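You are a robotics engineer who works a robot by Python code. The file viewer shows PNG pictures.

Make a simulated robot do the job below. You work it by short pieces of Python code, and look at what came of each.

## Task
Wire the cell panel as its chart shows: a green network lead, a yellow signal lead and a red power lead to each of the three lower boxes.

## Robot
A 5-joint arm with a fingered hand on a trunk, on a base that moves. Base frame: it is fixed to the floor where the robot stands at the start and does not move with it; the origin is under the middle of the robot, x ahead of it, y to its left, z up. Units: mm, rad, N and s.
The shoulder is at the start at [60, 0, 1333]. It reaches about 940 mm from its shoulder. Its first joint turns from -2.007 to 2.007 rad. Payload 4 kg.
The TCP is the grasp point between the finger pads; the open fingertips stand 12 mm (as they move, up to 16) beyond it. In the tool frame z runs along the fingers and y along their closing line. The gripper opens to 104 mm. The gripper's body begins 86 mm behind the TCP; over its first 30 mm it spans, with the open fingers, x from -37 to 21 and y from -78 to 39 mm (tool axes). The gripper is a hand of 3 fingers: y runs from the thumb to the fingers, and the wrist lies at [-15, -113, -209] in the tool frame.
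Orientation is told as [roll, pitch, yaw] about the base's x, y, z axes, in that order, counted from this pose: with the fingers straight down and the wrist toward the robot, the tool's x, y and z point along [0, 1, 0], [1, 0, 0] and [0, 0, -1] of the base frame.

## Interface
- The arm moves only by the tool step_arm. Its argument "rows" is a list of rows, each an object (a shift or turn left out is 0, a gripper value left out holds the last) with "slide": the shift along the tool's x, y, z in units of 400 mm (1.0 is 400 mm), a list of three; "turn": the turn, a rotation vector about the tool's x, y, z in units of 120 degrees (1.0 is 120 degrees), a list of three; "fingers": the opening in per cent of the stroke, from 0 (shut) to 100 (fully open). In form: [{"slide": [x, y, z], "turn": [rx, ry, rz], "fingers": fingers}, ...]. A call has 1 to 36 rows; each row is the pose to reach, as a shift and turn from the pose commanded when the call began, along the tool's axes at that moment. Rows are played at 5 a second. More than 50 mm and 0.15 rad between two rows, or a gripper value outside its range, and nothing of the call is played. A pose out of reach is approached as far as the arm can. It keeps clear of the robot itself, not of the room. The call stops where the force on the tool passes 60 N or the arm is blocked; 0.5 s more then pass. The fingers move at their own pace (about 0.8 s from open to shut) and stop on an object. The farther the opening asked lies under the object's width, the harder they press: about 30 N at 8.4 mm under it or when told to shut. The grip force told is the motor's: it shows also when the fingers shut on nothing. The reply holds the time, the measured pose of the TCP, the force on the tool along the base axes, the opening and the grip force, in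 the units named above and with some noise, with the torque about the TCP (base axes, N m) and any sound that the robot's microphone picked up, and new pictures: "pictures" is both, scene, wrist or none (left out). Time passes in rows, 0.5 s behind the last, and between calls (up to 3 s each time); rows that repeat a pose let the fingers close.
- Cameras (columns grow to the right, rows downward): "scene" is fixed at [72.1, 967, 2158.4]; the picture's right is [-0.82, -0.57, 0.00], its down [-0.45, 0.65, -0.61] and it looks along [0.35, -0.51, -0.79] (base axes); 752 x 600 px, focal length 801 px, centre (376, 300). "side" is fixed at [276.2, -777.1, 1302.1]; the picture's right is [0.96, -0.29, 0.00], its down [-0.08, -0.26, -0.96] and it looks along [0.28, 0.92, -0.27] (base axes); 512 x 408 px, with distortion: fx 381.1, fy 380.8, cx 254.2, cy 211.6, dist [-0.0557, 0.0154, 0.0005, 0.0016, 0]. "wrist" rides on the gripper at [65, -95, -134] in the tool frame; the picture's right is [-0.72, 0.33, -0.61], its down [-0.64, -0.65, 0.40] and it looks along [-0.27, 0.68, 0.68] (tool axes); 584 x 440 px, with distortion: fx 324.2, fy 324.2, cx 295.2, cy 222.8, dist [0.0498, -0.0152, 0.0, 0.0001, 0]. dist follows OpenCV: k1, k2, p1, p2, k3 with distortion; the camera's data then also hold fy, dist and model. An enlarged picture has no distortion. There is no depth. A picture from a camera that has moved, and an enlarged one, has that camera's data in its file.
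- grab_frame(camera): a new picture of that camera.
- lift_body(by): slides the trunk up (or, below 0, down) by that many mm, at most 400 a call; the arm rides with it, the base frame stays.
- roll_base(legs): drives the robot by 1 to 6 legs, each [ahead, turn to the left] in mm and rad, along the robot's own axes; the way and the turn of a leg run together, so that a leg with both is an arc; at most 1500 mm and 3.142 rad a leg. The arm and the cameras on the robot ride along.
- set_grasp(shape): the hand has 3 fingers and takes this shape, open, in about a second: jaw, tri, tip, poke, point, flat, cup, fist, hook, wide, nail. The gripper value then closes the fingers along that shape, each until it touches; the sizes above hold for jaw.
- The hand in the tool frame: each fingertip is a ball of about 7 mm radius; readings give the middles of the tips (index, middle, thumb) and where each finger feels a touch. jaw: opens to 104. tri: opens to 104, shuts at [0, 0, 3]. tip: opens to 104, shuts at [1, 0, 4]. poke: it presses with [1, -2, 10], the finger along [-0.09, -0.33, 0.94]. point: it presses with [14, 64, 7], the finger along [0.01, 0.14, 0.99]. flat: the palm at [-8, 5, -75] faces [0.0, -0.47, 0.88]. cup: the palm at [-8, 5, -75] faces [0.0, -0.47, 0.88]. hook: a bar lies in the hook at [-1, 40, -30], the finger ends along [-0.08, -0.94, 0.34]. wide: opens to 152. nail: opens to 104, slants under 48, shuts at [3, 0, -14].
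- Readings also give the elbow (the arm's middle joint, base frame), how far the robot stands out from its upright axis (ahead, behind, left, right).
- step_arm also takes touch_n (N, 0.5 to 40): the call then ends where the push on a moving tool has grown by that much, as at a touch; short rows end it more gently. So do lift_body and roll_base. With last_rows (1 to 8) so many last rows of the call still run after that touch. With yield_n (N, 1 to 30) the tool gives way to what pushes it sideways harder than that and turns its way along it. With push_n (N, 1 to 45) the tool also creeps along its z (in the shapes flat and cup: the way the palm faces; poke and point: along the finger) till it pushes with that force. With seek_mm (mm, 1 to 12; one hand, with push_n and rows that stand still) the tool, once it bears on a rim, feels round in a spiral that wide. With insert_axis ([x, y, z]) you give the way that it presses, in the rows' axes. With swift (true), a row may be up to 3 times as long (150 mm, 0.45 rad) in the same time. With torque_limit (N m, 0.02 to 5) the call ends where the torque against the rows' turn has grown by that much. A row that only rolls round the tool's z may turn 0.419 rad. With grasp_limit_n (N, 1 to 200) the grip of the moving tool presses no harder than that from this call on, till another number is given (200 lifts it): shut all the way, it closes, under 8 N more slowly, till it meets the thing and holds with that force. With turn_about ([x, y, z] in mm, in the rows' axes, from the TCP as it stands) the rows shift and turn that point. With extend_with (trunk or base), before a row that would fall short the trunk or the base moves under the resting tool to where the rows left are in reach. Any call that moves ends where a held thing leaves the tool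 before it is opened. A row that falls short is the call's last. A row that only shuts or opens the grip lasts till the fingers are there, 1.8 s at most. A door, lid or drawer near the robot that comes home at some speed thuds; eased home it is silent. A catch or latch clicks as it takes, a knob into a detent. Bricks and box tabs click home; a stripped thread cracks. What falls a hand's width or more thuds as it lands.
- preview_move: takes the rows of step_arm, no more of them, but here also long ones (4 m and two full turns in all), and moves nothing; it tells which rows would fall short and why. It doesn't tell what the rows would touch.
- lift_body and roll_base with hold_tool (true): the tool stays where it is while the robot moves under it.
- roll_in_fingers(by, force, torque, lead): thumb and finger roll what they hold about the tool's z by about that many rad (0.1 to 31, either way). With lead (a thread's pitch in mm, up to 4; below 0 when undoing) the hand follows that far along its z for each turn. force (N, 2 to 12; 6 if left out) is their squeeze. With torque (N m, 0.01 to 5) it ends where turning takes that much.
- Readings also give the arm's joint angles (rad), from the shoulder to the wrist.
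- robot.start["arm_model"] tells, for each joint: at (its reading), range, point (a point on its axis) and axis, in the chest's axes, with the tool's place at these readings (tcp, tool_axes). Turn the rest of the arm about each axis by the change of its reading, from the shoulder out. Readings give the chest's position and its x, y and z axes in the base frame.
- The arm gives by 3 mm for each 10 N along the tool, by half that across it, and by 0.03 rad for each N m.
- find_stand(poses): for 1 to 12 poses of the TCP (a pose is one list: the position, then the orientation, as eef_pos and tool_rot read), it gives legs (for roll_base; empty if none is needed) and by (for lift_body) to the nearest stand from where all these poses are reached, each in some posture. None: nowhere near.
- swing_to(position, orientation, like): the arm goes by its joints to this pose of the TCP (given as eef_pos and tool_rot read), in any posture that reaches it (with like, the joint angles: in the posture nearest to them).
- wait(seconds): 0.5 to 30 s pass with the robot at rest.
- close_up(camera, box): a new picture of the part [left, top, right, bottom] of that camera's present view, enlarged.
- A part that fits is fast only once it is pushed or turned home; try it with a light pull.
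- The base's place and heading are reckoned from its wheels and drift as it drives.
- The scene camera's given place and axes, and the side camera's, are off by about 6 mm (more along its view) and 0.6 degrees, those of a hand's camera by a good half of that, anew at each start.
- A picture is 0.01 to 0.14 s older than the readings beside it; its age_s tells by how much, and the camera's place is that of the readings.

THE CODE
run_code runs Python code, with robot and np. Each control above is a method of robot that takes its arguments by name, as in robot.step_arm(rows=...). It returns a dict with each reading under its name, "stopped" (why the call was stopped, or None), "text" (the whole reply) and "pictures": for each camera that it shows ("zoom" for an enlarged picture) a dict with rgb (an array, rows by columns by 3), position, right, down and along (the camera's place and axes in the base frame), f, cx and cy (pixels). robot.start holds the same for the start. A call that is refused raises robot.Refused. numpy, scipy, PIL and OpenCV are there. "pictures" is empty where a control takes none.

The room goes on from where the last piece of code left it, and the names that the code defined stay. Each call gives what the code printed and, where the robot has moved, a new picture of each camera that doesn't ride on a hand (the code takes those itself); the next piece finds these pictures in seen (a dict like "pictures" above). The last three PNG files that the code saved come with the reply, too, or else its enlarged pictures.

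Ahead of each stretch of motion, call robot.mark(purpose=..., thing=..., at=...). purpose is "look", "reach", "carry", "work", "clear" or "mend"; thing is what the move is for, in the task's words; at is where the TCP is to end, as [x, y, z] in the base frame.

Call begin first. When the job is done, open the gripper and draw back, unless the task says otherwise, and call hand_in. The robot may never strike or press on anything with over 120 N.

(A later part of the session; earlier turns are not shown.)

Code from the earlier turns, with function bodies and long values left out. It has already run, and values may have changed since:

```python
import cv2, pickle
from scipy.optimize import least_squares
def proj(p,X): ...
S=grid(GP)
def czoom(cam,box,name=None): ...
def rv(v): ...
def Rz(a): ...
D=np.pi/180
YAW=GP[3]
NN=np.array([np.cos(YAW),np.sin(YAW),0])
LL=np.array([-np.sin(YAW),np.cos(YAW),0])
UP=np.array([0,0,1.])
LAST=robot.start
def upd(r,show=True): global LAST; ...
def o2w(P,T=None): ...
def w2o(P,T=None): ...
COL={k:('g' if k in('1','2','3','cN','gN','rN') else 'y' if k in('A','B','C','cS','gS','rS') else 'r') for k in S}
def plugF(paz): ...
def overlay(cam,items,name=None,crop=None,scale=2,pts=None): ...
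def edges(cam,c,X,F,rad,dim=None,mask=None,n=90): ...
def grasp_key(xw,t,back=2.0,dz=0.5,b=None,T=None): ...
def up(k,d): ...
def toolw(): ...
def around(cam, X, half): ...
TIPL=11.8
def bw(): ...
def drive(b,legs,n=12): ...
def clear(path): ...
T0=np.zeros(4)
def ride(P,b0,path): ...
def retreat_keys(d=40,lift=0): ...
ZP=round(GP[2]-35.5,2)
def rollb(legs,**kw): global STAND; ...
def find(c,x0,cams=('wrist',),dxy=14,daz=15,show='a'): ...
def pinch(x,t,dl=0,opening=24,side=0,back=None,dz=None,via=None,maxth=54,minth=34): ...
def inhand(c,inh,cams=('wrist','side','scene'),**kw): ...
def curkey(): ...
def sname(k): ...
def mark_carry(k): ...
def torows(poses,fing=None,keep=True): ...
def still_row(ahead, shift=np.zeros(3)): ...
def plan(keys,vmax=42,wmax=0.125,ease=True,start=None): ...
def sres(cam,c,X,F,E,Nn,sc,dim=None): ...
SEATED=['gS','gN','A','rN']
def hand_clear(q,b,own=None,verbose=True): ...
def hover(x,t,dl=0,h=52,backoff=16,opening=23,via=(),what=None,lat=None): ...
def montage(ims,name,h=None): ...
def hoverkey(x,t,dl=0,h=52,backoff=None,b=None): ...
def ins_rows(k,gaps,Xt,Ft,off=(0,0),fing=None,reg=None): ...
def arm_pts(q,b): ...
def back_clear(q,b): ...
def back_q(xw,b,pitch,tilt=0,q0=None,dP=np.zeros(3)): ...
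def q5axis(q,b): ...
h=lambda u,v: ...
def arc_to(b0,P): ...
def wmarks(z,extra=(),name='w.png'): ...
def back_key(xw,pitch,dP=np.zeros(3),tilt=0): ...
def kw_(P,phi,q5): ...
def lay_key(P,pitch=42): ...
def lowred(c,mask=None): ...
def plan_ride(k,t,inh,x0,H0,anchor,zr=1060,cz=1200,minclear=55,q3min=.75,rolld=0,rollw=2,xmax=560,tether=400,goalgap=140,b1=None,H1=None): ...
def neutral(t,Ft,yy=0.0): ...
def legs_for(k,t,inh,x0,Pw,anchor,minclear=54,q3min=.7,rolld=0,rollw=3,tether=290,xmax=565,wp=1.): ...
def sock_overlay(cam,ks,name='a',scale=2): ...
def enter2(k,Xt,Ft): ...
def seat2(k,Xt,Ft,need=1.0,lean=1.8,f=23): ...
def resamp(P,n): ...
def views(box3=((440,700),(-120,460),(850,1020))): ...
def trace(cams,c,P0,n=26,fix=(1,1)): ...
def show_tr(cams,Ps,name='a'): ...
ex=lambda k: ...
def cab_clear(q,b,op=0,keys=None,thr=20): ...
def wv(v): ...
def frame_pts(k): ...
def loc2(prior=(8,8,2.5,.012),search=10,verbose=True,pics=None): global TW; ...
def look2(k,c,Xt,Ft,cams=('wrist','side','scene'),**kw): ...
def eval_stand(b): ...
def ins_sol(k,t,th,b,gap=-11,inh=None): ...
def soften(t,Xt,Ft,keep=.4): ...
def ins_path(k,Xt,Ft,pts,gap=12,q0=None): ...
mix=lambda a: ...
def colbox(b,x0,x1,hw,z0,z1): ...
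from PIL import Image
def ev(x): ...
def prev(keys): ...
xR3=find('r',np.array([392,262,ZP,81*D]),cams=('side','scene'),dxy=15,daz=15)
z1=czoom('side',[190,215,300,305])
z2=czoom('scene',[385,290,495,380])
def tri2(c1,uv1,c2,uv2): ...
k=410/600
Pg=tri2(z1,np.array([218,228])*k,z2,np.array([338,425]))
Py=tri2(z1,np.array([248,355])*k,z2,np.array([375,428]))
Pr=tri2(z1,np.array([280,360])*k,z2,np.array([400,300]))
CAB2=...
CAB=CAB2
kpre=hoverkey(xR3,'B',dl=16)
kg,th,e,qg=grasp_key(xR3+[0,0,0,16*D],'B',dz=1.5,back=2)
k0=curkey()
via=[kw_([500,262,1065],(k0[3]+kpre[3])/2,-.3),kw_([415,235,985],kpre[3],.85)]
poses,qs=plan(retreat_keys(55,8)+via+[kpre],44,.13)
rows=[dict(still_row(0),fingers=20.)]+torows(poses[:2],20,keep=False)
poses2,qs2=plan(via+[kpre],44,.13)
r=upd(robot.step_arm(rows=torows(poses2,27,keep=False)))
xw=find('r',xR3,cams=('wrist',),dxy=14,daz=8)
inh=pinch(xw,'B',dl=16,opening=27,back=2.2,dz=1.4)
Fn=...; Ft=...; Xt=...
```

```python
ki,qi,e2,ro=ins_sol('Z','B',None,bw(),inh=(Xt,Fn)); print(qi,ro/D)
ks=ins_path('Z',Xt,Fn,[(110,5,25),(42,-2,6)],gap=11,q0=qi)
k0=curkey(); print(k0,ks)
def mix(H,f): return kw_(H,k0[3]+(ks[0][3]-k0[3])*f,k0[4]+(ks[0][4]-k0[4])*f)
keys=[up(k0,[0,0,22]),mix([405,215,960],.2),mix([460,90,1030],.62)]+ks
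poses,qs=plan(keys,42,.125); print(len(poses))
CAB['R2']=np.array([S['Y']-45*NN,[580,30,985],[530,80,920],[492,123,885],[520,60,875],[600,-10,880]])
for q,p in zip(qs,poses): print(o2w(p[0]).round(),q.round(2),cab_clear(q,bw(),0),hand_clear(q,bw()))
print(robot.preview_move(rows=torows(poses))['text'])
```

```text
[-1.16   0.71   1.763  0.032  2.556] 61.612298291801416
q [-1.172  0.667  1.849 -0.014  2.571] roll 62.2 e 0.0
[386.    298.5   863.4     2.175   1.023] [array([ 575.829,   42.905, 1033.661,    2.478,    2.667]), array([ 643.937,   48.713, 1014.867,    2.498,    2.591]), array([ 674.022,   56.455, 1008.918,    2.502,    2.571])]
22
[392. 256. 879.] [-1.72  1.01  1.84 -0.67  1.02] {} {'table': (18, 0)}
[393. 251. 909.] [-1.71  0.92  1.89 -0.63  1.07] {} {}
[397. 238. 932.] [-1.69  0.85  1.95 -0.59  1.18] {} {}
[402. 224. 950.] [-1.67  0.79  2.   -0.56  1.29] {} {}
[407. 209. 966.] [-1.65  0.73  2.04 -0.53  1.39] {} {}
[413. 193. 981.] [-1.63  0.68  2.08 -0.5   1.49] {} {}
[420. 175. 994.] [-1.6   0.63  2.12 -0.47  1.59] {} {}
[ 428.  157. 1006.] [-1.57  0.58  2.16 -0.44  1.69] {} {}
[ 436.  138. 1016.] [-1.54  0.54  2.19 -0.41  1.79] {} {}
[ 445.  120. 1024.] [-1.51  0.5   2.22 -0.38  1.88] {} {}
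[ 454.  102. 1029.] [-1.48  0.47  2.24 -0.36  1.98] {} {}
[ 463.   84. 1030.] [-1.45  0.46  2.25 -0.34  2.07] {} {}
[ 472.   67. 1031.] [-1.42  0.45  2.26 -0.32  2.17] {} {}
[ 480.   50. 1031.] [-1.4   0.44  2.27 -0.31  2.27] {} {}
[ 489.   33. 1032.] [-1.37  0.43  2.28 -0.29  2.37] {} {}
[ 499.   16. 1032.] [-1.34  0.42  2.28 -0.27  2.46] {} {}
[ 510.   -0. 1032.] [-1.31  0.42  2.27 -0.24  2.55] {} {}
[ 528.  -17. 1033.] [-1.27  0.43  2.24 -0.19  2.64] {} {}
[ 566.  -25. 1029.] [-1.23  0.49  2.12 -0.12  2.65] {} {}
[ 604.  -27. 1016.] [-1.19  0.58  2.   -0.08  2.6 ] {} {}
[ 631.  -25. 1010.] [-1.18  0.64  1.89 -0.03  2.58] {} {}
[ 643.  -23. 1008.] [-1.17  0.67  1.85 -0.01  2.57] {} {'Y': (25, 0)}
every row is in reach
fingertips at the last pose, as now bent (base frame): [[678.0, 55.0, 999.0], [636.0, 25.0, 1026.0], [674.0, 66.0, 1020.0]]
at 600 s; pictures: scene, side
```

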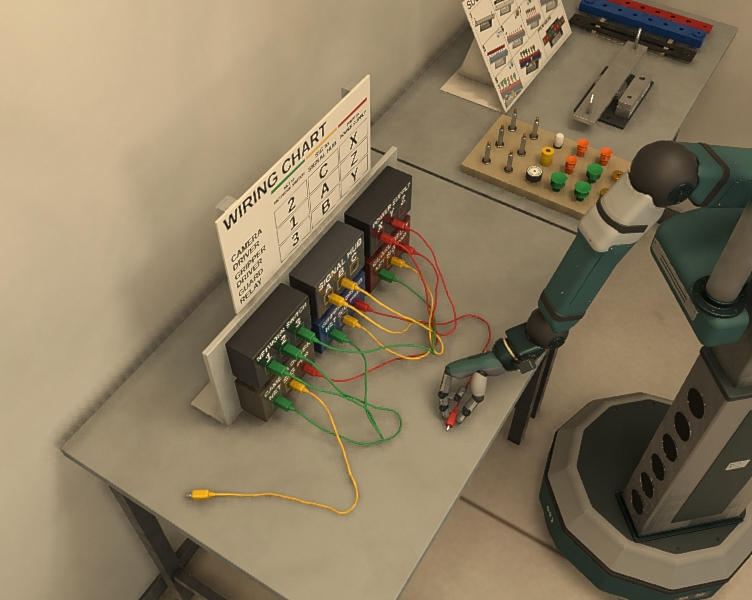

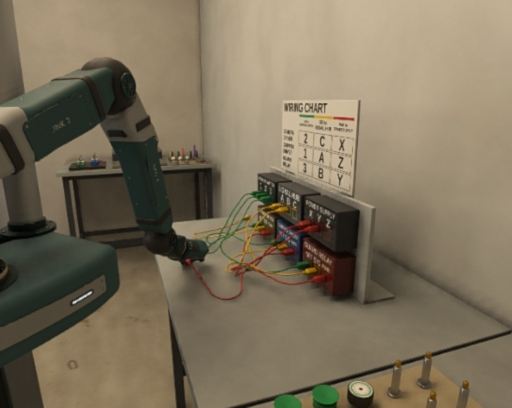

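```python
mark_carry('Z')
r=upd(robot.step_arm(rows=torows(poses),grasp_limit_n=13))
v=look2('Z','r',Xt,Ft)
```

```text
t 604.8 stop None P [673.4, 57.9, 1010.3] rot [0.756, 1.083, -1.432] F [-0.3, 0.8, -0.4] M [0.03, 0.02, 0.02] w 10.8 gf 13.5
    ['touch: [[2.1, 6.1, 4.0], -, [1.4, -10.2, 2.6]]', "joints allow a turn about the tool's z of: [0.0, 0.0]", 'stops so far: 3']
loc2 shift [-0.168 -1.328  0.321 -0.   ] {'rP': 2.4, 'X': 7.3, 'Y': 8.9, 'Z': 15.7, 'rS': 1.8}
in hand [ 2.73 -1.85  7.73] d roll,yaw,pitch [ 6.1 -4.1 -3.1] sd [0.2  0.33 0.47] [1.7 0.4 0.3] shift [-0.2 -0.3 -0.6  0.3] n [(45, 18), (20, 15), (48, 18)] p_tool [0.735 0.076 0.674] tip [22.1  0.2 25.5]
tip vs Z: depth -10.2 left -2.6 up 0.9 | yaw -5.5 pitch up -3.5 roll 63.8
skew 5.6
at 605 s; pictures: scene, side, a.png
```

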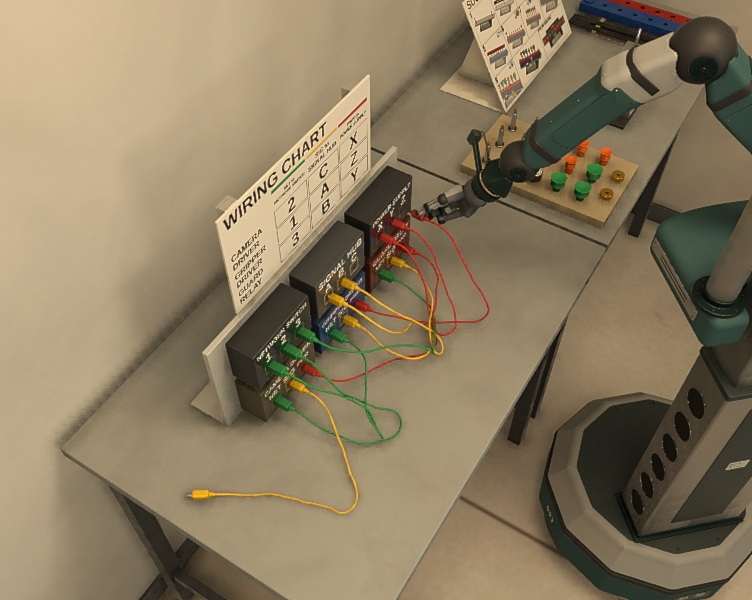

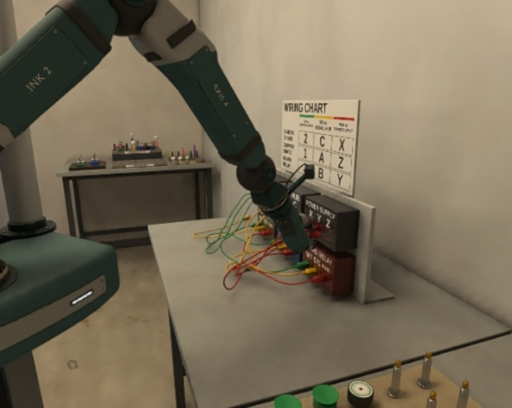

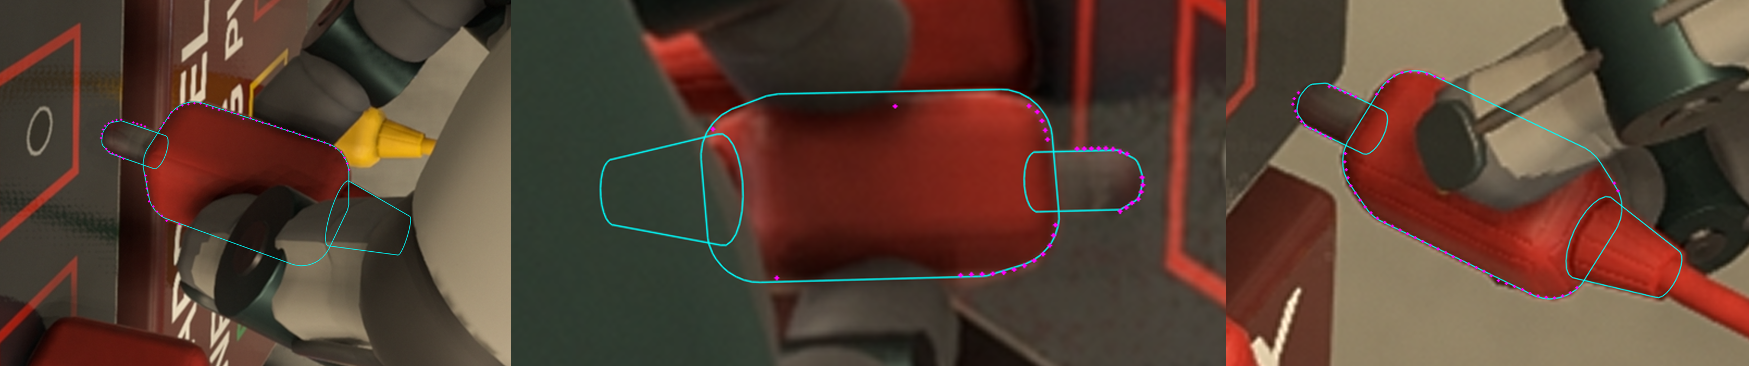

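```python
Xt,Ft=v
rows=ins_rows('Z',[6.3,3.3,1.3,.3],Xt,Ft); print([np.round(np.array(r_['turn'])*120,1) for r_ in rows]); p=robot.preview_move(rows=rows); print(p['text'].split('\n')[0])
assert 'every row' in p['text']
f=seat2('Z',Xt,Ft,lean=1.8)
print(f, SEATED)
montage([around(cm,S['Z']-15*NN,50)['rgb'] for cm in ('wrist','side','scene')],'a',h=440)
```

```text
[array([ 0.4, -1.5, -2.6]), array([ 0.7, -2.5, -4.5]), array([ 0.6, -2.5, -4.5]), array([ 0.6, -2.5, -4.6])]
every row is in reach
tip vs Z: depth -10.2 left -2.6 up 0.9 | yaw -5.5 pitch up -3.5 roll 63.8
tip vs Z: depth 0.2 left -0.8 up -1.0 | yaw -1.7 pitch up -1.1 roll 60.7
enter: stop True F [-1.6, -1.0, -0.2] gf 13.1 []
tip vs Z: depth 5.5 left -1.5 up -1.8 | yaw -1.8 pitch up -1.1 roll 60.8
lateral 1.7 3.0
press: stop None gf 29.3 w 8.2 ['heard: snap']
wrench at socket: F [-21.   -5.5   0.6] M [0.053 0.126 0.028]
tip vs Z: depth 14.9 left -1.8 up -0.3 | yaw -1.7 pitch up -1.4 roll 60.3
tug: pull 2.0 F [2.5, -2.2, -1.8] stop None ['mean force: [2.64, -1.47, -1.93]']
tip vs Z: depth 12.7 left -2.7 up 0.7 | yaw -1.8 pitch up -1.3 roll 60.7
2.046019865608657 ['gS', 'gN', 'A', 'rN', 'cP', 'X', 'cN', 'cS', '2', '1', 'gP', 'rS', 'B', 'rP', 'Y', '3', 'Z']
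at 611 s; pictures: scene, side, a.png
```

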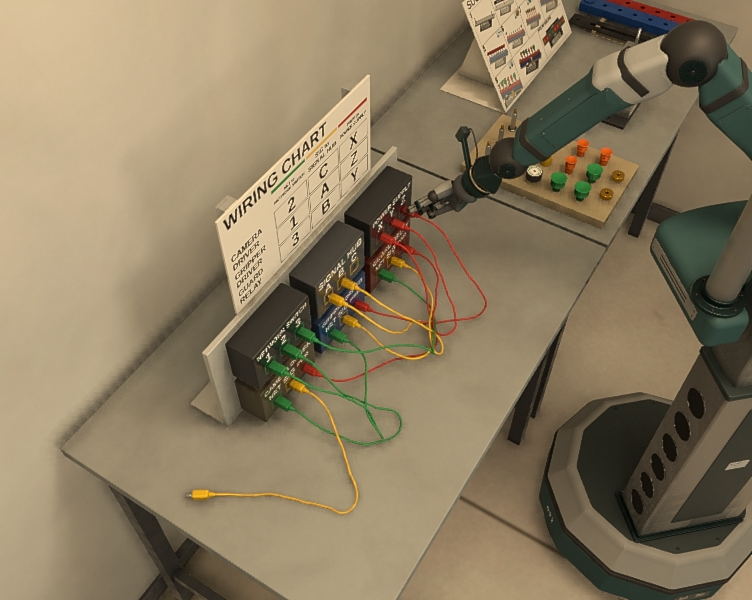

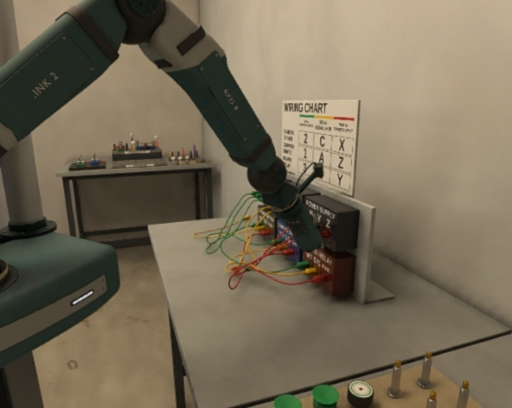

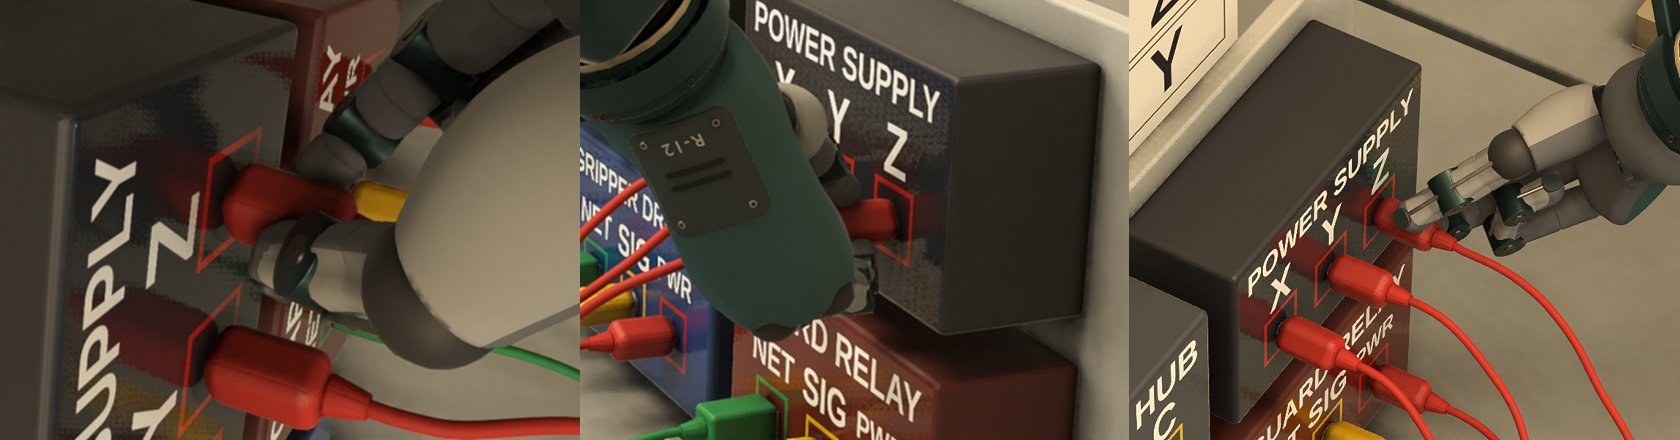

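```python
print(TIPL)
def crop(cm,P,half):
    c=around(cm,P,half); uv=proj(c,P[None])[0]; s=c['f']/np.linalg.norm(P-c['position']); h=int(half*s)
    u,v_=uv.round().astype(int); im=c['rgb'][max(0,v_-h):v_+h,max(0,u-h):u+h]
    return np.array(Image.fromarray(im).resize((330,330),Image.BICUBIC))
im=np.vstack([np.hstack([crop(cm,S[k]-10*NN,24) for k in('A','B','cS','gS','rS')]) for cm in('scene','side')]); Image.fromarray(im).save('b.png')
xY1=find('y',np.array([669,638,ZP,37*D]),cams=('side','scene'),dxy=15,daz=15)
```

```text
11.8
y [669.129 637.847 859.221] az 36.7 med 0.09 rms 0.63 [52, 66]
   score 0.8 moved [ 0.1 -0.2]
at 611 s; pictures: b.png, a.png
```

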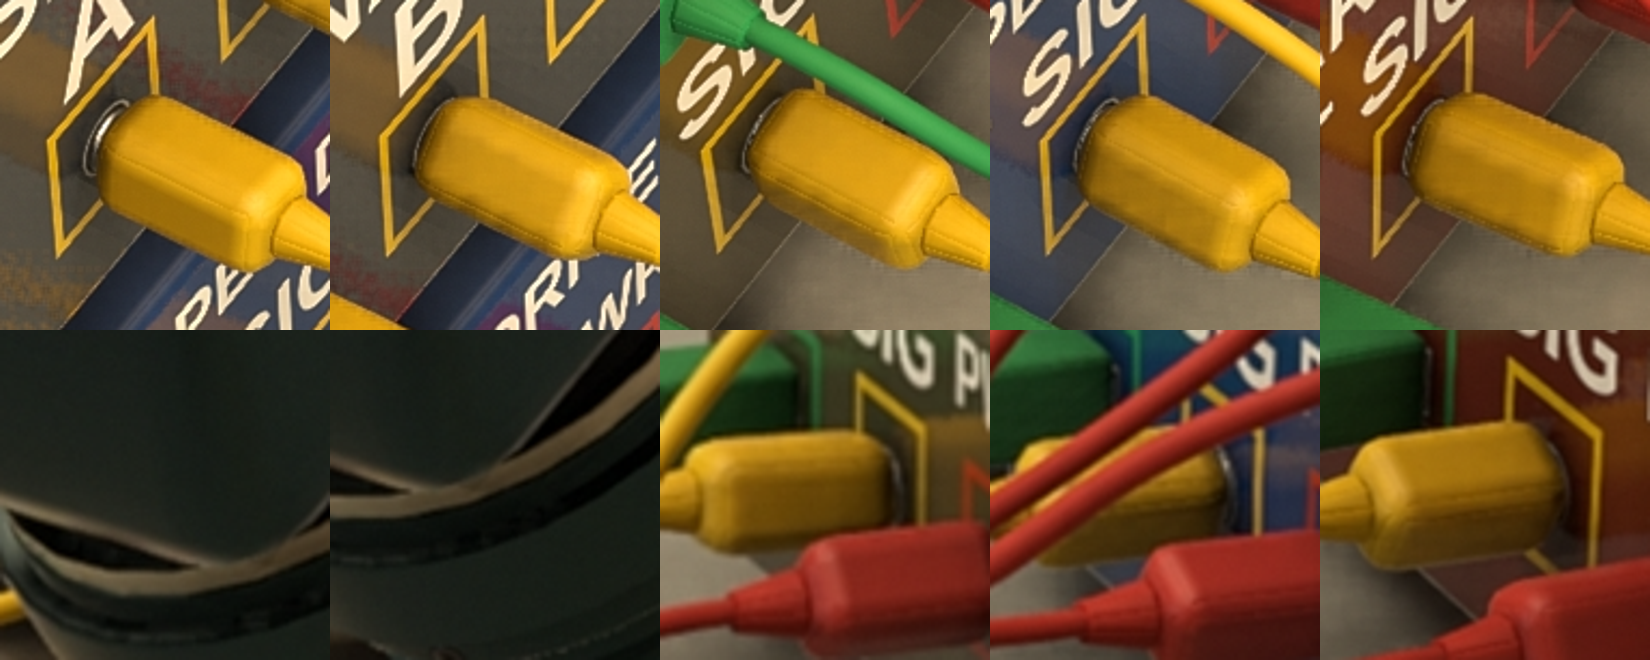

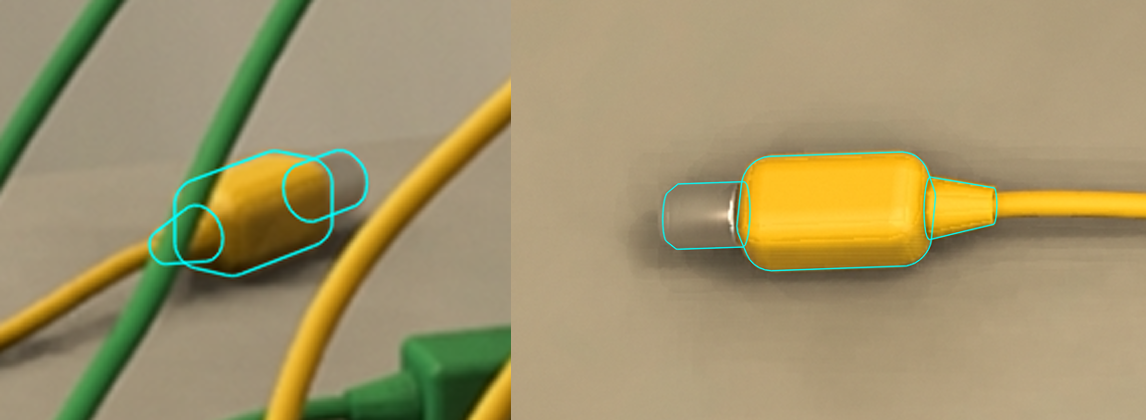

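```python
def depth_fit(k,cams=('scene',),show=False):
    c=COL[k]; cs=[around(cm,S[k]-15*NN,40) for cm in cams]; best=None
    for r0 in ((0,) if c=='g' else (-60,-30,0,30,60,90)):
        x=np.array([0,0,0,r0*D,0,0.])
        pose=lambda x:(S[k]-(15.6+x[0])*NN+x[1]*LL+x[2]*UP,Rz(YAW)@rv([0,x[5],x[4]])@rv([x[3],0,0]))
        for rad in (3,1.5,.8):
            ed=[edges(cm,c,*pose(x),rad) for cm in cs]
            if sum(len(e[0]) for e in ed)<12: break
            s=least_squares(lambda x:np.r_[np.concatenate([sres(cm,c,*pose(x),*e) for cm,e in zip(cs,ed)]),x[1]*.8,x[2]*.8,x[4]*10,x[5]*10,(x[3]-r0*D)*.3,x[0]*.02],x,loss='cauchy',f_scale=.2*rad,x_scale=[1,1,1,.05,.05,.05]); x=s.x
        else:
            n=sum(len(e[0]) for e in ed); sc=(np.abs(s.fun[:n])<.2).sum()
            if best is None or sc>best[0]: best=(sc,n,x.copy())
    if best is None: return None
    x=best[2]; return best[0],best[1],x,overlay(cs[0],[(c,)+pose(x)],crop=20,scale=1)
ims=[]
for k in ['1','2','3','cN','gN','rN','A','B','cS','gS','rS','X','Y','cP','gP','rP']:
    o=depth_fit(k)
    if o: print(k,o[0],o[1],'out',o[2][0].round(2),'lat',o[2][1:3].round(2),'ang',(o[2][3:]/D).round(1)); ims.append(cv2.resize(o[3],(200,160)))
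Image.fromarray(np.vstack([np.hstack(ims[:8]),np.hstack((ims[8:]+[ims[0]*0]*8)[:8])])).save('b.png')
```

```text
1 59 63 out -0.78 lat [-0.65  0.05] ang [2.4 1.4 1. ]
2 60 63 out -0.59 lat [ 0.09 -0.02] ang [ 2.7 -0.   0.3]
3 59 63 out -0.37 lat [ 0.35 -0.04] ang [ 0.9 -0.  -0.3]
cN 61 63 out -0.85 lat [ 0.09 -0.03] ang [ 3.3 -0.1  0.1]
gN 61 63 out -0.31 lat [ 0.33 -0.05] ang [ 1.1 -0.9 -0.1]
rN 64 64 out 0.05 lat [-0.38  0.07] ang [2.4 1.2 0.1]
A 62 62 out 0.47 lat [-0.1   0.05] ang [-79.5   0.3   0.5]
B 60 62 out -1.1 lat [-0.11  0.07] ang [43.   0.   0.2]
cS 59 62 out -0.89 lat [-0.61  0.03] ang [-2.2  0.3  1.7]
gS 63 63 out -0.57 lat [ 0.51 -0.04] ang [23.1 -2.   1.1]
rS 59 59 out -1.09 lat [-1.13  0.03] ang [24.8  0.4  2.6]
X 49 51 out -0.27 lat [ 0.38 -0.08] ang [-60.6  -0.6  -0.4]
Y 50 55 out -0.61 lat [-0.82  0.04] ang [71.2  1.2  2. ]
cP 59 64 out -0.87 lat [-0.23  0.05] ang [-39.    0.6   0.2]
gP 71 71 out -0.88 lat [-0.79  0.02] ang [25.7 -0.3  2.8]
rP 55 58 out -0.67 lat [-0.68  0.04] ang [68.8  1.4  0.7]
at 611 s; pictures: b.png
```

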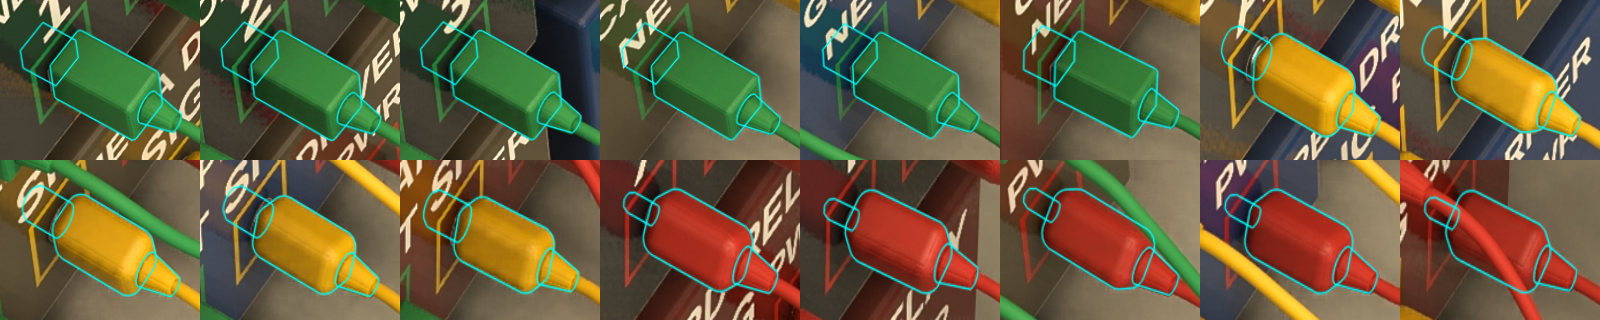

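```python
cz=bw()[3]
for sh in [(-20,560),(-20,500),(-20,450),(-60,500),(10,480),(-20,400)]:
    b=np.r_[np.array(sh)-60*plugF(-1.3)[:2],-1.3,cz]
    g=lambda dl:grasp_key(xY1+[0,0,0,dl*D],'B',b=b,T=T0)
    dls=np.arange(8,34,1.); ths=np.array([g(d)[1]/D for d in dls]); dl=dls[np.argmin(abs(ths-46))]; kg,th,e,qg=g(dl)
    ki,qi,e2,ro=ins_sol('C','B',th,b)
    print(sh,'clear',clear(b[None]).round(),'dl',dl,'th',round(th/D,1),qg,hand_clear(qg,b),cab_clear(qg,b,6),'| roll',round(ro/D,1),qi,hand_clear(qi,b),cab_clear(qi,b))
```

```text
(-20, 560) clear 90.0 dl 13.0 th 45.2 [-1.353  1.131  1.604 -0.566  1.032] {'table': (1, 0)} {} | roll 18.5 [-0.719  1.006  1.173  0.209  1.348] {'boxes': (9, 0), 'B': (11, 1)} {}
(-20, 500) clear 94.0 dl 18.0 th 45.0 [-1.438  1.144  1.564 -0.537  1.029] {'table': (1, 0)} {} | roll 22.8 [-0.787  0.928  1.311  0.192  1.437] {'boxes': (9, 0), 'B': (13, 1)} {}
(-20, 450) clear 103.0 dl 21.0 th 47.0 [-1.508  1.171  1.522 -0.546  1.06 ] {'table': (1, 0)} {} | roll 26.0 [-0.847  0.869  1.435  0.128  1.537] {'boxes': (9, 0), 'B': (14, 1)} {}
(-60, 500) clear 134.0 dl 17.0 th 46.2 [-1.431  1.216  1.391 -0.449  1.047] {'table': (1, 0)} {} | roll 24.1 [-0.812  1.035  1.106  0.286  1.481] {'boxes': (9, 0), 'B': (14, 1)} {}
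(10, 480) clear 67.0 dl 20.0 th 45.1 [-1.474  1.108  1.668 -0.606  1.03 ] {'table': (1, 0)} {} | roll 23.0 [-0.79   0.835  1.495  0.103  1.443] {'boxes': (9, 0), 'B': (13, 1)} {}
(-20, 400) clear 118.0 dl 25.0 th 46.7 [-1.575  1.194  1.455 -0.498  1.055] {'table': (1, 0)} {} | roll 29.5 [-0.912  0.827  1.508  0.128  1.617] {'boxes': (9, 0), 'B': (15, 0)} {}
at 611 s; pictures: none, as the robot has not moved
```

```python
b0=bw()
def f(x):
    p=drive(b0,x[:4].reshape(-1,2),10); sh=p[-1,:2]+60*plugF(p[-1,2])[:2]; hp=ride(np.r_[x[4:6],1080],b0,p)
    return np.r_[(sh-[-25,530])/4,max(0,62-clear(p[1:]))/1.,max(0,-1.42-p[-1,2])*80,np.sqrt(abs(x[1])+abs(x[3]))*2,np.sqrt(abs(x[0])+abs(x[2]))/15,max(0,hp[:,0].max()-545)/3,(hp[-1,:2]-[520,570])/60,(x[4:6]-[560,-60])/60]
for x0 in ([-300,-1,-500,.4,520,-60],[-100,-.8,-700,.2,520,-60]):
    s=least_squares(f,np.array(x0,float),x_scale=[100,.2]*2+[100,100],diff_step=1e-3); x=s.x; p=drive(b0,x[:4].reshape(-1,2),5)
    print(x,p[-1],clear(p),s.cost); print('   ',p[:,:3].round(2).tolist()); print('   ',ride(np.r_[x[4:6],1080],b0,p)[:,:2].round().tolist())
print(curkey(),toolw()[0])
```

```text
[-104.105   -1.052 -742.702    0.572  525.226  -34.494] [ -43.973  587.1     -1.253 1198.8  ] 79.12910070740418 5.613653356605851
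    [[6.34, -240.85, -0.77], [-6.94, -224.86, -0.98], [-16.58, -206.45, -1.19], [-22.16, -186.43, -1.4], [-23.44, -165.69, -1.61], [-20.37, -145.13, -1.82], [8.64, 0.46, -1.71], [20.82, 148.42, -1.6], [16.04, 296.81, -1.48], [-5.65, 443.67, -1.37], [-43.97, 587.1, -1.25]]
    [[525.0, -34.0], [544.0, -131.0], [541.0, -230.0], [519.0, -326.0], [476.0, -415.0], [416.0, -493.0], [482.0, -296.0], [525.0, -92.0], [544.0, 116.0], [540.0, 324.0], [512.0, 531.0]]
[ -38.453   -1.013 -803.103    0.53   513.85   -35.537] [ -43.656  587.17    -1.256 1198.8  ] 79.12910070740418 5.574806171697603
    [[6.34, -240.85, -0.77], [1.41, -234.96, -0.98], [-2.23, -228.2, -1.18], [-4.43, -220.85, -1.38], [-5.11, -213.2, -1.58], [-4.24, -205.57, -1.79], [21.73, -47.14, -1.68], [30.78, 113.15, -1.57], [22.81, 273.49, -1.47], [-2.1, 432.1, -1.36], [-43.66, 587.17, -1.26]]
    [[514.0, -36.0], [540.0, -136.0], [545.0, -240.0], [529.0, -342.0], [493.0, -440.0], [438.0, -528.0], [496.0, -321.0], [531.0, -109.0], [544.0, 106.0], [534.0, 321.0], [501.0, 533.0]]
[ 696.5     59.9   1009.1      2.489    2.468] [ 665.868  -24.572 1008.531]
at 611 s; pictures: none, as the robot has not moved
```

```python
sh0=b0[:2]+60*plugF(b0[2])[:2]
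def f(x):
    p=drive(b0,x[:4].reshape(-1,2),10); sh=p[-1,:2]+60*plugF(p[-1,2])[:2]; hp=ride(np.r_[x[4:6],1080],b0,p)
    d=x[4:6]-sh0; j=np.arctan2(d[1],d[0])-b0[2]
    Lh=np.linalg.norm(np.diff(hp,axis=0),axis=1).sum()+np.linalg.norm(hp[-1,:2]-[600,590])+np.linalg.norm(x[4:6]-[620,-50])
    return np.r_[(sh-[-25,530])/4,max(0,62-clear(p[1:]))/1.,max(0,-1.40-p[-1,2])*80,np.sqrt(abs(x[1])+abs(x[3]))*1.5,np.sqrt(abs(x[0])+abs(x[2]))/20,max(0,hp[:,0].max()-540)/3,np.sqrt(Lh)/6,max(0,j-1.65)*50,max(0,500-np.hypot(*d))/10,max(0,-230-p[:,0].min())/10]
for x0 in ([-800,-1.5,-50,.9,450,150],[-400,-1.2,-450,.6,480,100]):
    s=least_squares(f,np.array(x0,float),x_scale=[100,.2]*2+[100,100],diff_step=1e-3); x=s.x; p=drive(b0,x[:4].reshape(-1,2),5)
    print(x,p[-1],clear(p),s.cost); print('   ',p[:,:3].round(2).tolist()); print('   ',ride(np.r_[x[4:6],1080],b0,p)[:,:2].round().tolist())
```

```text
[-913.589   -1.495    0.       0.867  457.163  117.606] [ -35.352  588.911   -1.402 1198.8  ] 79.12910070740418 16.59610930415871
    [[6.34, -240.85, -0.77], [-103.59, -95.76, -1.07], [-165.89, 75.29, -1.37], [-175.03, 257.1, -1.67], [-130.19, 433.53, -1.97], [-35.35, 588.91, -2.27], [-35.35, 588.91, -2.09], [-35.35, 588.91, -1.92], [-35.35, 588.91, -1.75], [-35.35, 588.91, -1.58], [-35.35, 588.91, -1.4]]
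    [[457.0, 118.0], [433.0, 114.0], [409.0, 118.0], [386.0, 128.0], [368.0, 145.0], [356.0, 166.0], [423.0, 240.0], [476.0, 324.0], [514.0, 417.0], [536.0, 514.0], [540.0, 614.0]]
[-913.584   -1.495   -0.       0.867  457.049  117.774] [ -35.36   588.909   -1.402 1198.8  ] 79.12910070740418 16.59606860459192
    [[6.34, -240.85, -0.77], [-103.59, -95.76, -1.07], [-165.89, 75.29, -1.37], [-175.03, 257.1, -1.67], [-130.19, 433.52, -1.97], [-35.36, 588.91, -2.27], [-35.36, 588.91, -2.09], [-35.36, 588.91, -1.92], [-35.36, 588.91, -1.75], [-35.36, 588.91, -1.58], [-35.36, 588.91, -1.4]]
    [[457.0, 118.0], [433.0, 114.0], [409.0, 118.0], [386.0, 129.0], [368.0, 145.0], [356.0, 166.0], [423.0, 240.0], [476.0, 325.0], [514.0, 417.0], [536.0, 514.0], [540.0, 614.0]]
at 611 s; pictures: none, as the robot has not moved
```

```python
route=[[-913,-1.495],[0,.92]]
z1=czoom('side',[205,200,345,310]); z2=czoom('scene',[380,190,560,340])
CAB['R3']=np.array([S['Z']-45*NN,[600,-22,998],[550,-20,965],[490,-5,915],[455,20,875],[470,70,858],[540,90,858]])
k0=curkey()
def mix2(H,f): return kw_(H,k0[3]+(2.17-k0[3])*f,k0[4]+(1.03-k0[4])*f)
keys=retreat_keys(55,8)+[mix2([570,-40,1075],.35),mix2([457,118,1070],1)]
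poses,qs=plan(keys,44,.13); print(len(poses))
for q,p in zip(qs,poses): print(o2w(p[0]).round(),q.round(2),cab_clear(q,bw(),6),hand_clear(q,bw(),'Z'))
print(robot.preview_move(rows=torows(poses))['text'].split('\n')[0])
ims=[]
for z in (z1,z2):
    im=z['rgb'].copy()
    for kk in ('R3','R2','G3'):
        cv2.polylines(im,[proj(z,resamp(CAB[kk],40)).round().astype(np.int32)],False,(0,255,255),1)
    ims.append(im)
montage(ims,'a',h=500)
```

```text
17
[ 655.  -36. 1014.] [-1.14  0.67  1.83 -0.01  2.47] {'R3': (16, 0, [641, -20, 1007])} {'boxes': (22, 5)}
[ 635.  -59. 1030.] [-1.12  0.58  1.94 -0.03  2.47] {} {}
[ 612.  -57. 1052.] [-1.13  0.49  2.02 -0.05  2.39] {} {}
[ 600.  -53. 1062.] [-1.14  0.45  2.07 -0.08  2.27] {} {}
[ 589.  -49. 1069.] [-1.15  0.42  2.1  -0.11  2.15] {} {}
[ 578.  -44. 1074.] [-1.16  0.4   2.14 -0.14  2.03] {} {}
[ 564.  -37. 1075.] [-1.17  0.38  2.18 -0.19  1.92] {} {}
[ 551.  -28. 1075.] [-1.19  0.36  2.21 -0.23  1.81] {} {}
[ 538.  -16. 1075.] [-1.21  0.36  2.24 -0.27  1.71] {} {}
[ 526.   -1. 1075.] [-1.24  0.35  2.25 -0.31  1.6 ] {} {}
[ 514.   15. 1074.] [-1.28  0.35  2.26 -0.34  1.5 ] {} {}
[ 502.   33. 1074.] [-1.31  0.35  2.26 -0.36  1.41] {} {}
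[ 491.   52. 1073.] [-1.35  0.36  2.26 -0.39  1.31] {} {}
[ 480.   73. 1072.] [-1.39  0.37  2.25 -0.41  1.22] {} {}
[ 468.   95. 1071.] [-1.44  0.39  2.23 -0.43  1.12] {} {}
[ 460.  111. 1070.] [-1.47  0.4   2.22 -0.44  1.06] {} {}
[ 457.  118. 1070.] [-1.48  0.41  2.21 -0.45  1.03] {} {}
every row is in reach
at 611 s; pictures: scene, side, a.png
```

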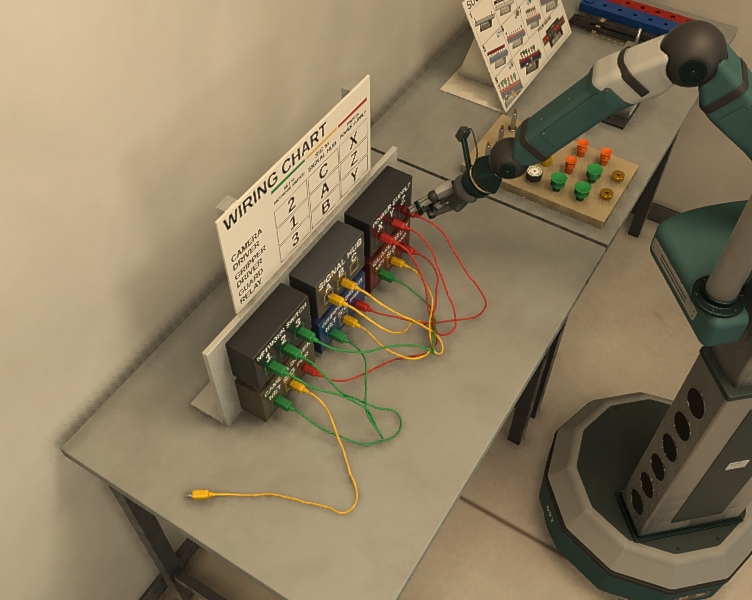

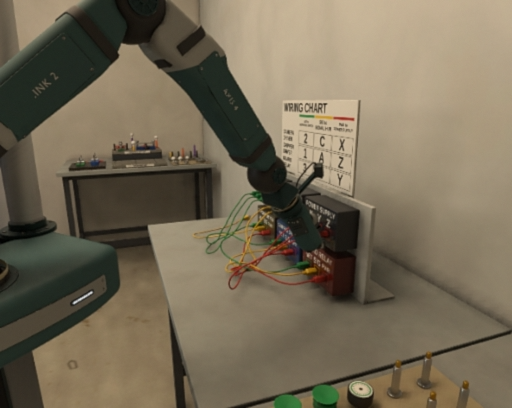

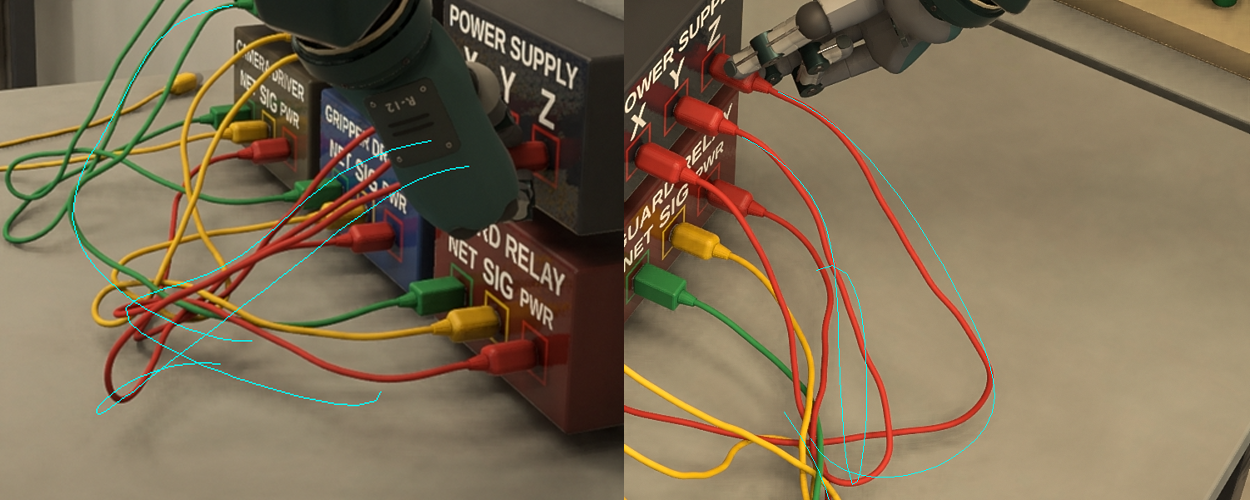

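```python
robot.mark(purpose='clear',thing="plug in the "+sname('Z'),at=[float(v) for v in keys[-1][:3]])
rows=[dict(still_row(0),fingers=23.)]+torows(poses,23,keep=False)
r=upd(robot.step_arm(rows=rows))
Pw=toolw()[0]; hp=ride(Pw,bw(),drive(bw(),route,5)); print(Pw,hp[:,:2].round().tolist())
o=depth_fit('Z'); print('Z',o[:3])
if not r['stopped'] and 'out of reach' not in r['text'] and hp[:,0].max()<560:
    robot.mark(purpose='reach',thing="free plug of the camera driver's yellow signal lead",at=[float(v) for v in w2o(xY1[:3])])
    r=rollb(route)
    Image.fromarray(robot.grab_frame(camera='wrist')['pictures']['wrist']['rgb']).save('w.png')
```

```text
t 615.7 stop None P [471.6, 172.1, 1068.7] rot [0.787, -0.001, 0.095] F [-0.4, 0.1, 0.2] M [0.02, -0.02, 0.0] w 25.6 gf 0.1
    ["joints allow a turn about the tool's z of: [0.0, 0.0]", 'stops so far: 3']
[ 458.872  117.981 1068.131] [[459.0, 118.0], [434.0, 114.0], [410.0, 117.0], [387.0, 127.0], [368.0, 144.0], [355.0, 165.0], [426.0, 244.0], [482.0, 334.0], [520.0, 433.0], [539.0, 538.0], [539.0, 644.0]]
Z (np.int64(61), 62, array([-1.066,  0.386, -0.106, -0.517, -0.02 ,  0.001]))
t 623.0 stop None P [443.8, 743.4, 1070.2] rot [0.787, 0.0, -0.431] F [0.4, -0.3, 0.8] M [-0.03, -0.01, 0.03] w 25.6 gf 0.2
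    ['stops so far: 3', 'cut short: leg 1']
planned [ -35.678  589.425   -1.348 1198.7  ] got [ -60.303  605.083   -1.298 1198.1  ] err [-24.625  15.658   0.05   -0.6  ]
at 623 s; pictures: scene, side, w.png
```

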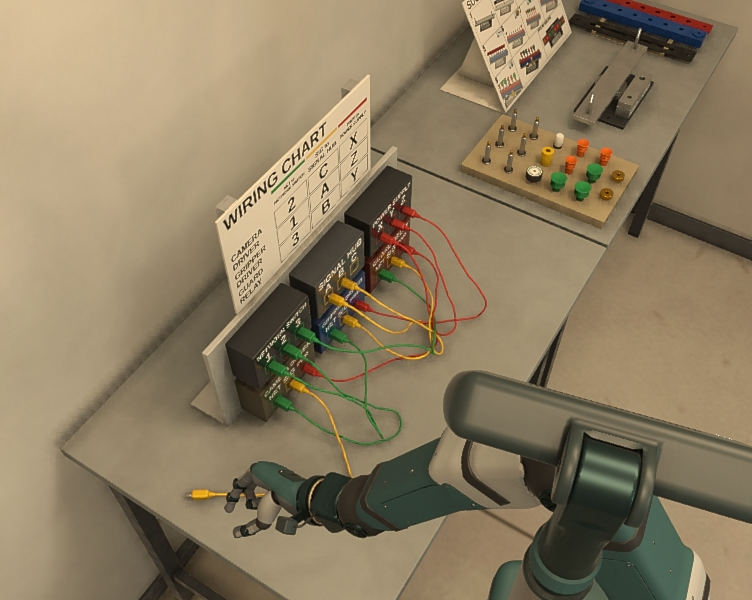

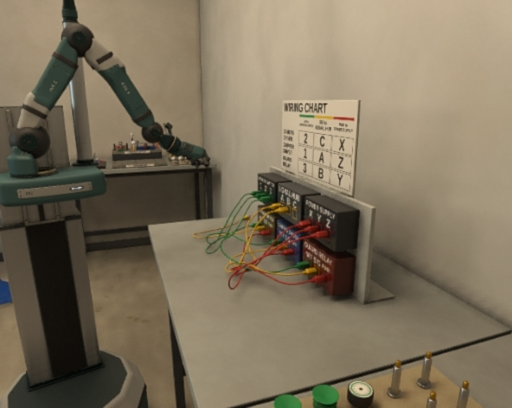

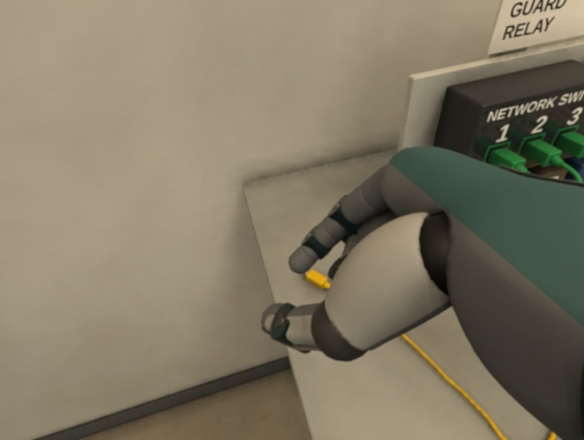

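```python
loc2(prior=(20,20,2.5,.02),search=24); print(bw(),toolw()[0],clear(bw()[None]))
xw=find('y',xY1,cams=('wrist',),dxy=20,daz=6)
dls=np.arange(6,24,1.); ths=np.array([grasp_key(xY1+[0,0,0,d*D],'B')[1]/D for d in dls]); dl=dls[np.argmin(abs(ths-46))]; kg,th,e,qg=grasp_key(xY1+[0,0,0,dl*D],'B')
ki,qi,e2,ro=ins_sol('C','B',th,bw()); print(dl,th/D,qg,ro/D,qi,hand_clear(qi,bw()))
```

```text
loc2 shift [-2.345  0.105 -0.426  0.007] {'1': 3.1, '2': 2.9, '3': 2.6}
[ -62.001  602.102   -1.291 1198.1  ] [ 508.988  688.39  1069.205] 116.7481960359263
y [669.228 637.426 858.62 ] az 36.9 med 0.05 rms 0.07 [65]
   score 0.93 moved [ 0.1 -0.4]
14.0 45.43587141638317 [-1.363  1.17   1.491 -0.495  1.036] 20.67544861931789 [-0.744  1.055  1.067  0.283  1.397] {'boxes': (9, 0), 'B': (12, 1)}
at 623 s; pictures: a.png
```

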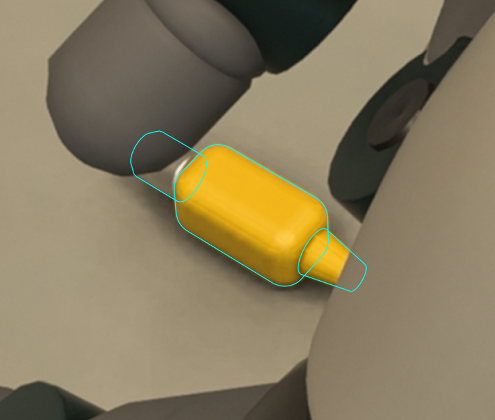

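```python
r=hover(xY1,'B',dl=dl,opening=29,lat=0,backoff=32)
print(toolw()[0],LAST['force'],r['stopped'])
xw=find('y',xY1,cams=('wrist',),dxy=8,daz=6,show='b')
if np.linalg.norm((xw-xY1)[:2])<5 and not r['stopped']:
    inh=pinch(xw,'B',dl=dl,opening=29,back=2.5,dz=1.4)
    if inh is not None: Xt,Ft=inhand('y',inh,cams=('wrist','scene')); Fn=neutral('B',Ft); print(Xt,Ft[:,0])
```

```text
theta 45.4 q [-1.363  1.167  1.493 -0.494  1.036] 0.0
[639.531 613.931 913.805] [0.4, 0.1, -0.1] None
y [667.47  637.232 858.619] az 36.8 med 0.03 rms 0.05 [44]
   score 0.58 moved [-1.7 -0.6]
theta 45.1
down: F [-0.8, 0.1, -0.2] touch None err [0.4 1.  0.1] None
shut: F [-1.1, 0.1, -0.8] gf 30.0 w 11.2 touch [[0.5, 9.4, 4.1], None, [-0.9, -6.9, 2.1]] [[0.7, 12.2, 3.5], [-8.6, -3.1, -51.4], [-1.3, -11.7, 1.7]]
in hand [-0.    0.34  7.31] d roll,yaw,pitch [-0.5  6.1  1.9] sd [0.34 0.52 0.75] [2.4 1.1 1.8] shift [-0.3 -0.6] n [(40, 15), (45, 16)] p_tool [0.683 0.017 0.73 ] tip [18.   0.8 26.6]
[-0.001  0.337  7.314] [0.683 0.017 0.73 ]
at 628 s; pictures: scene, side, b.png, a.png
```

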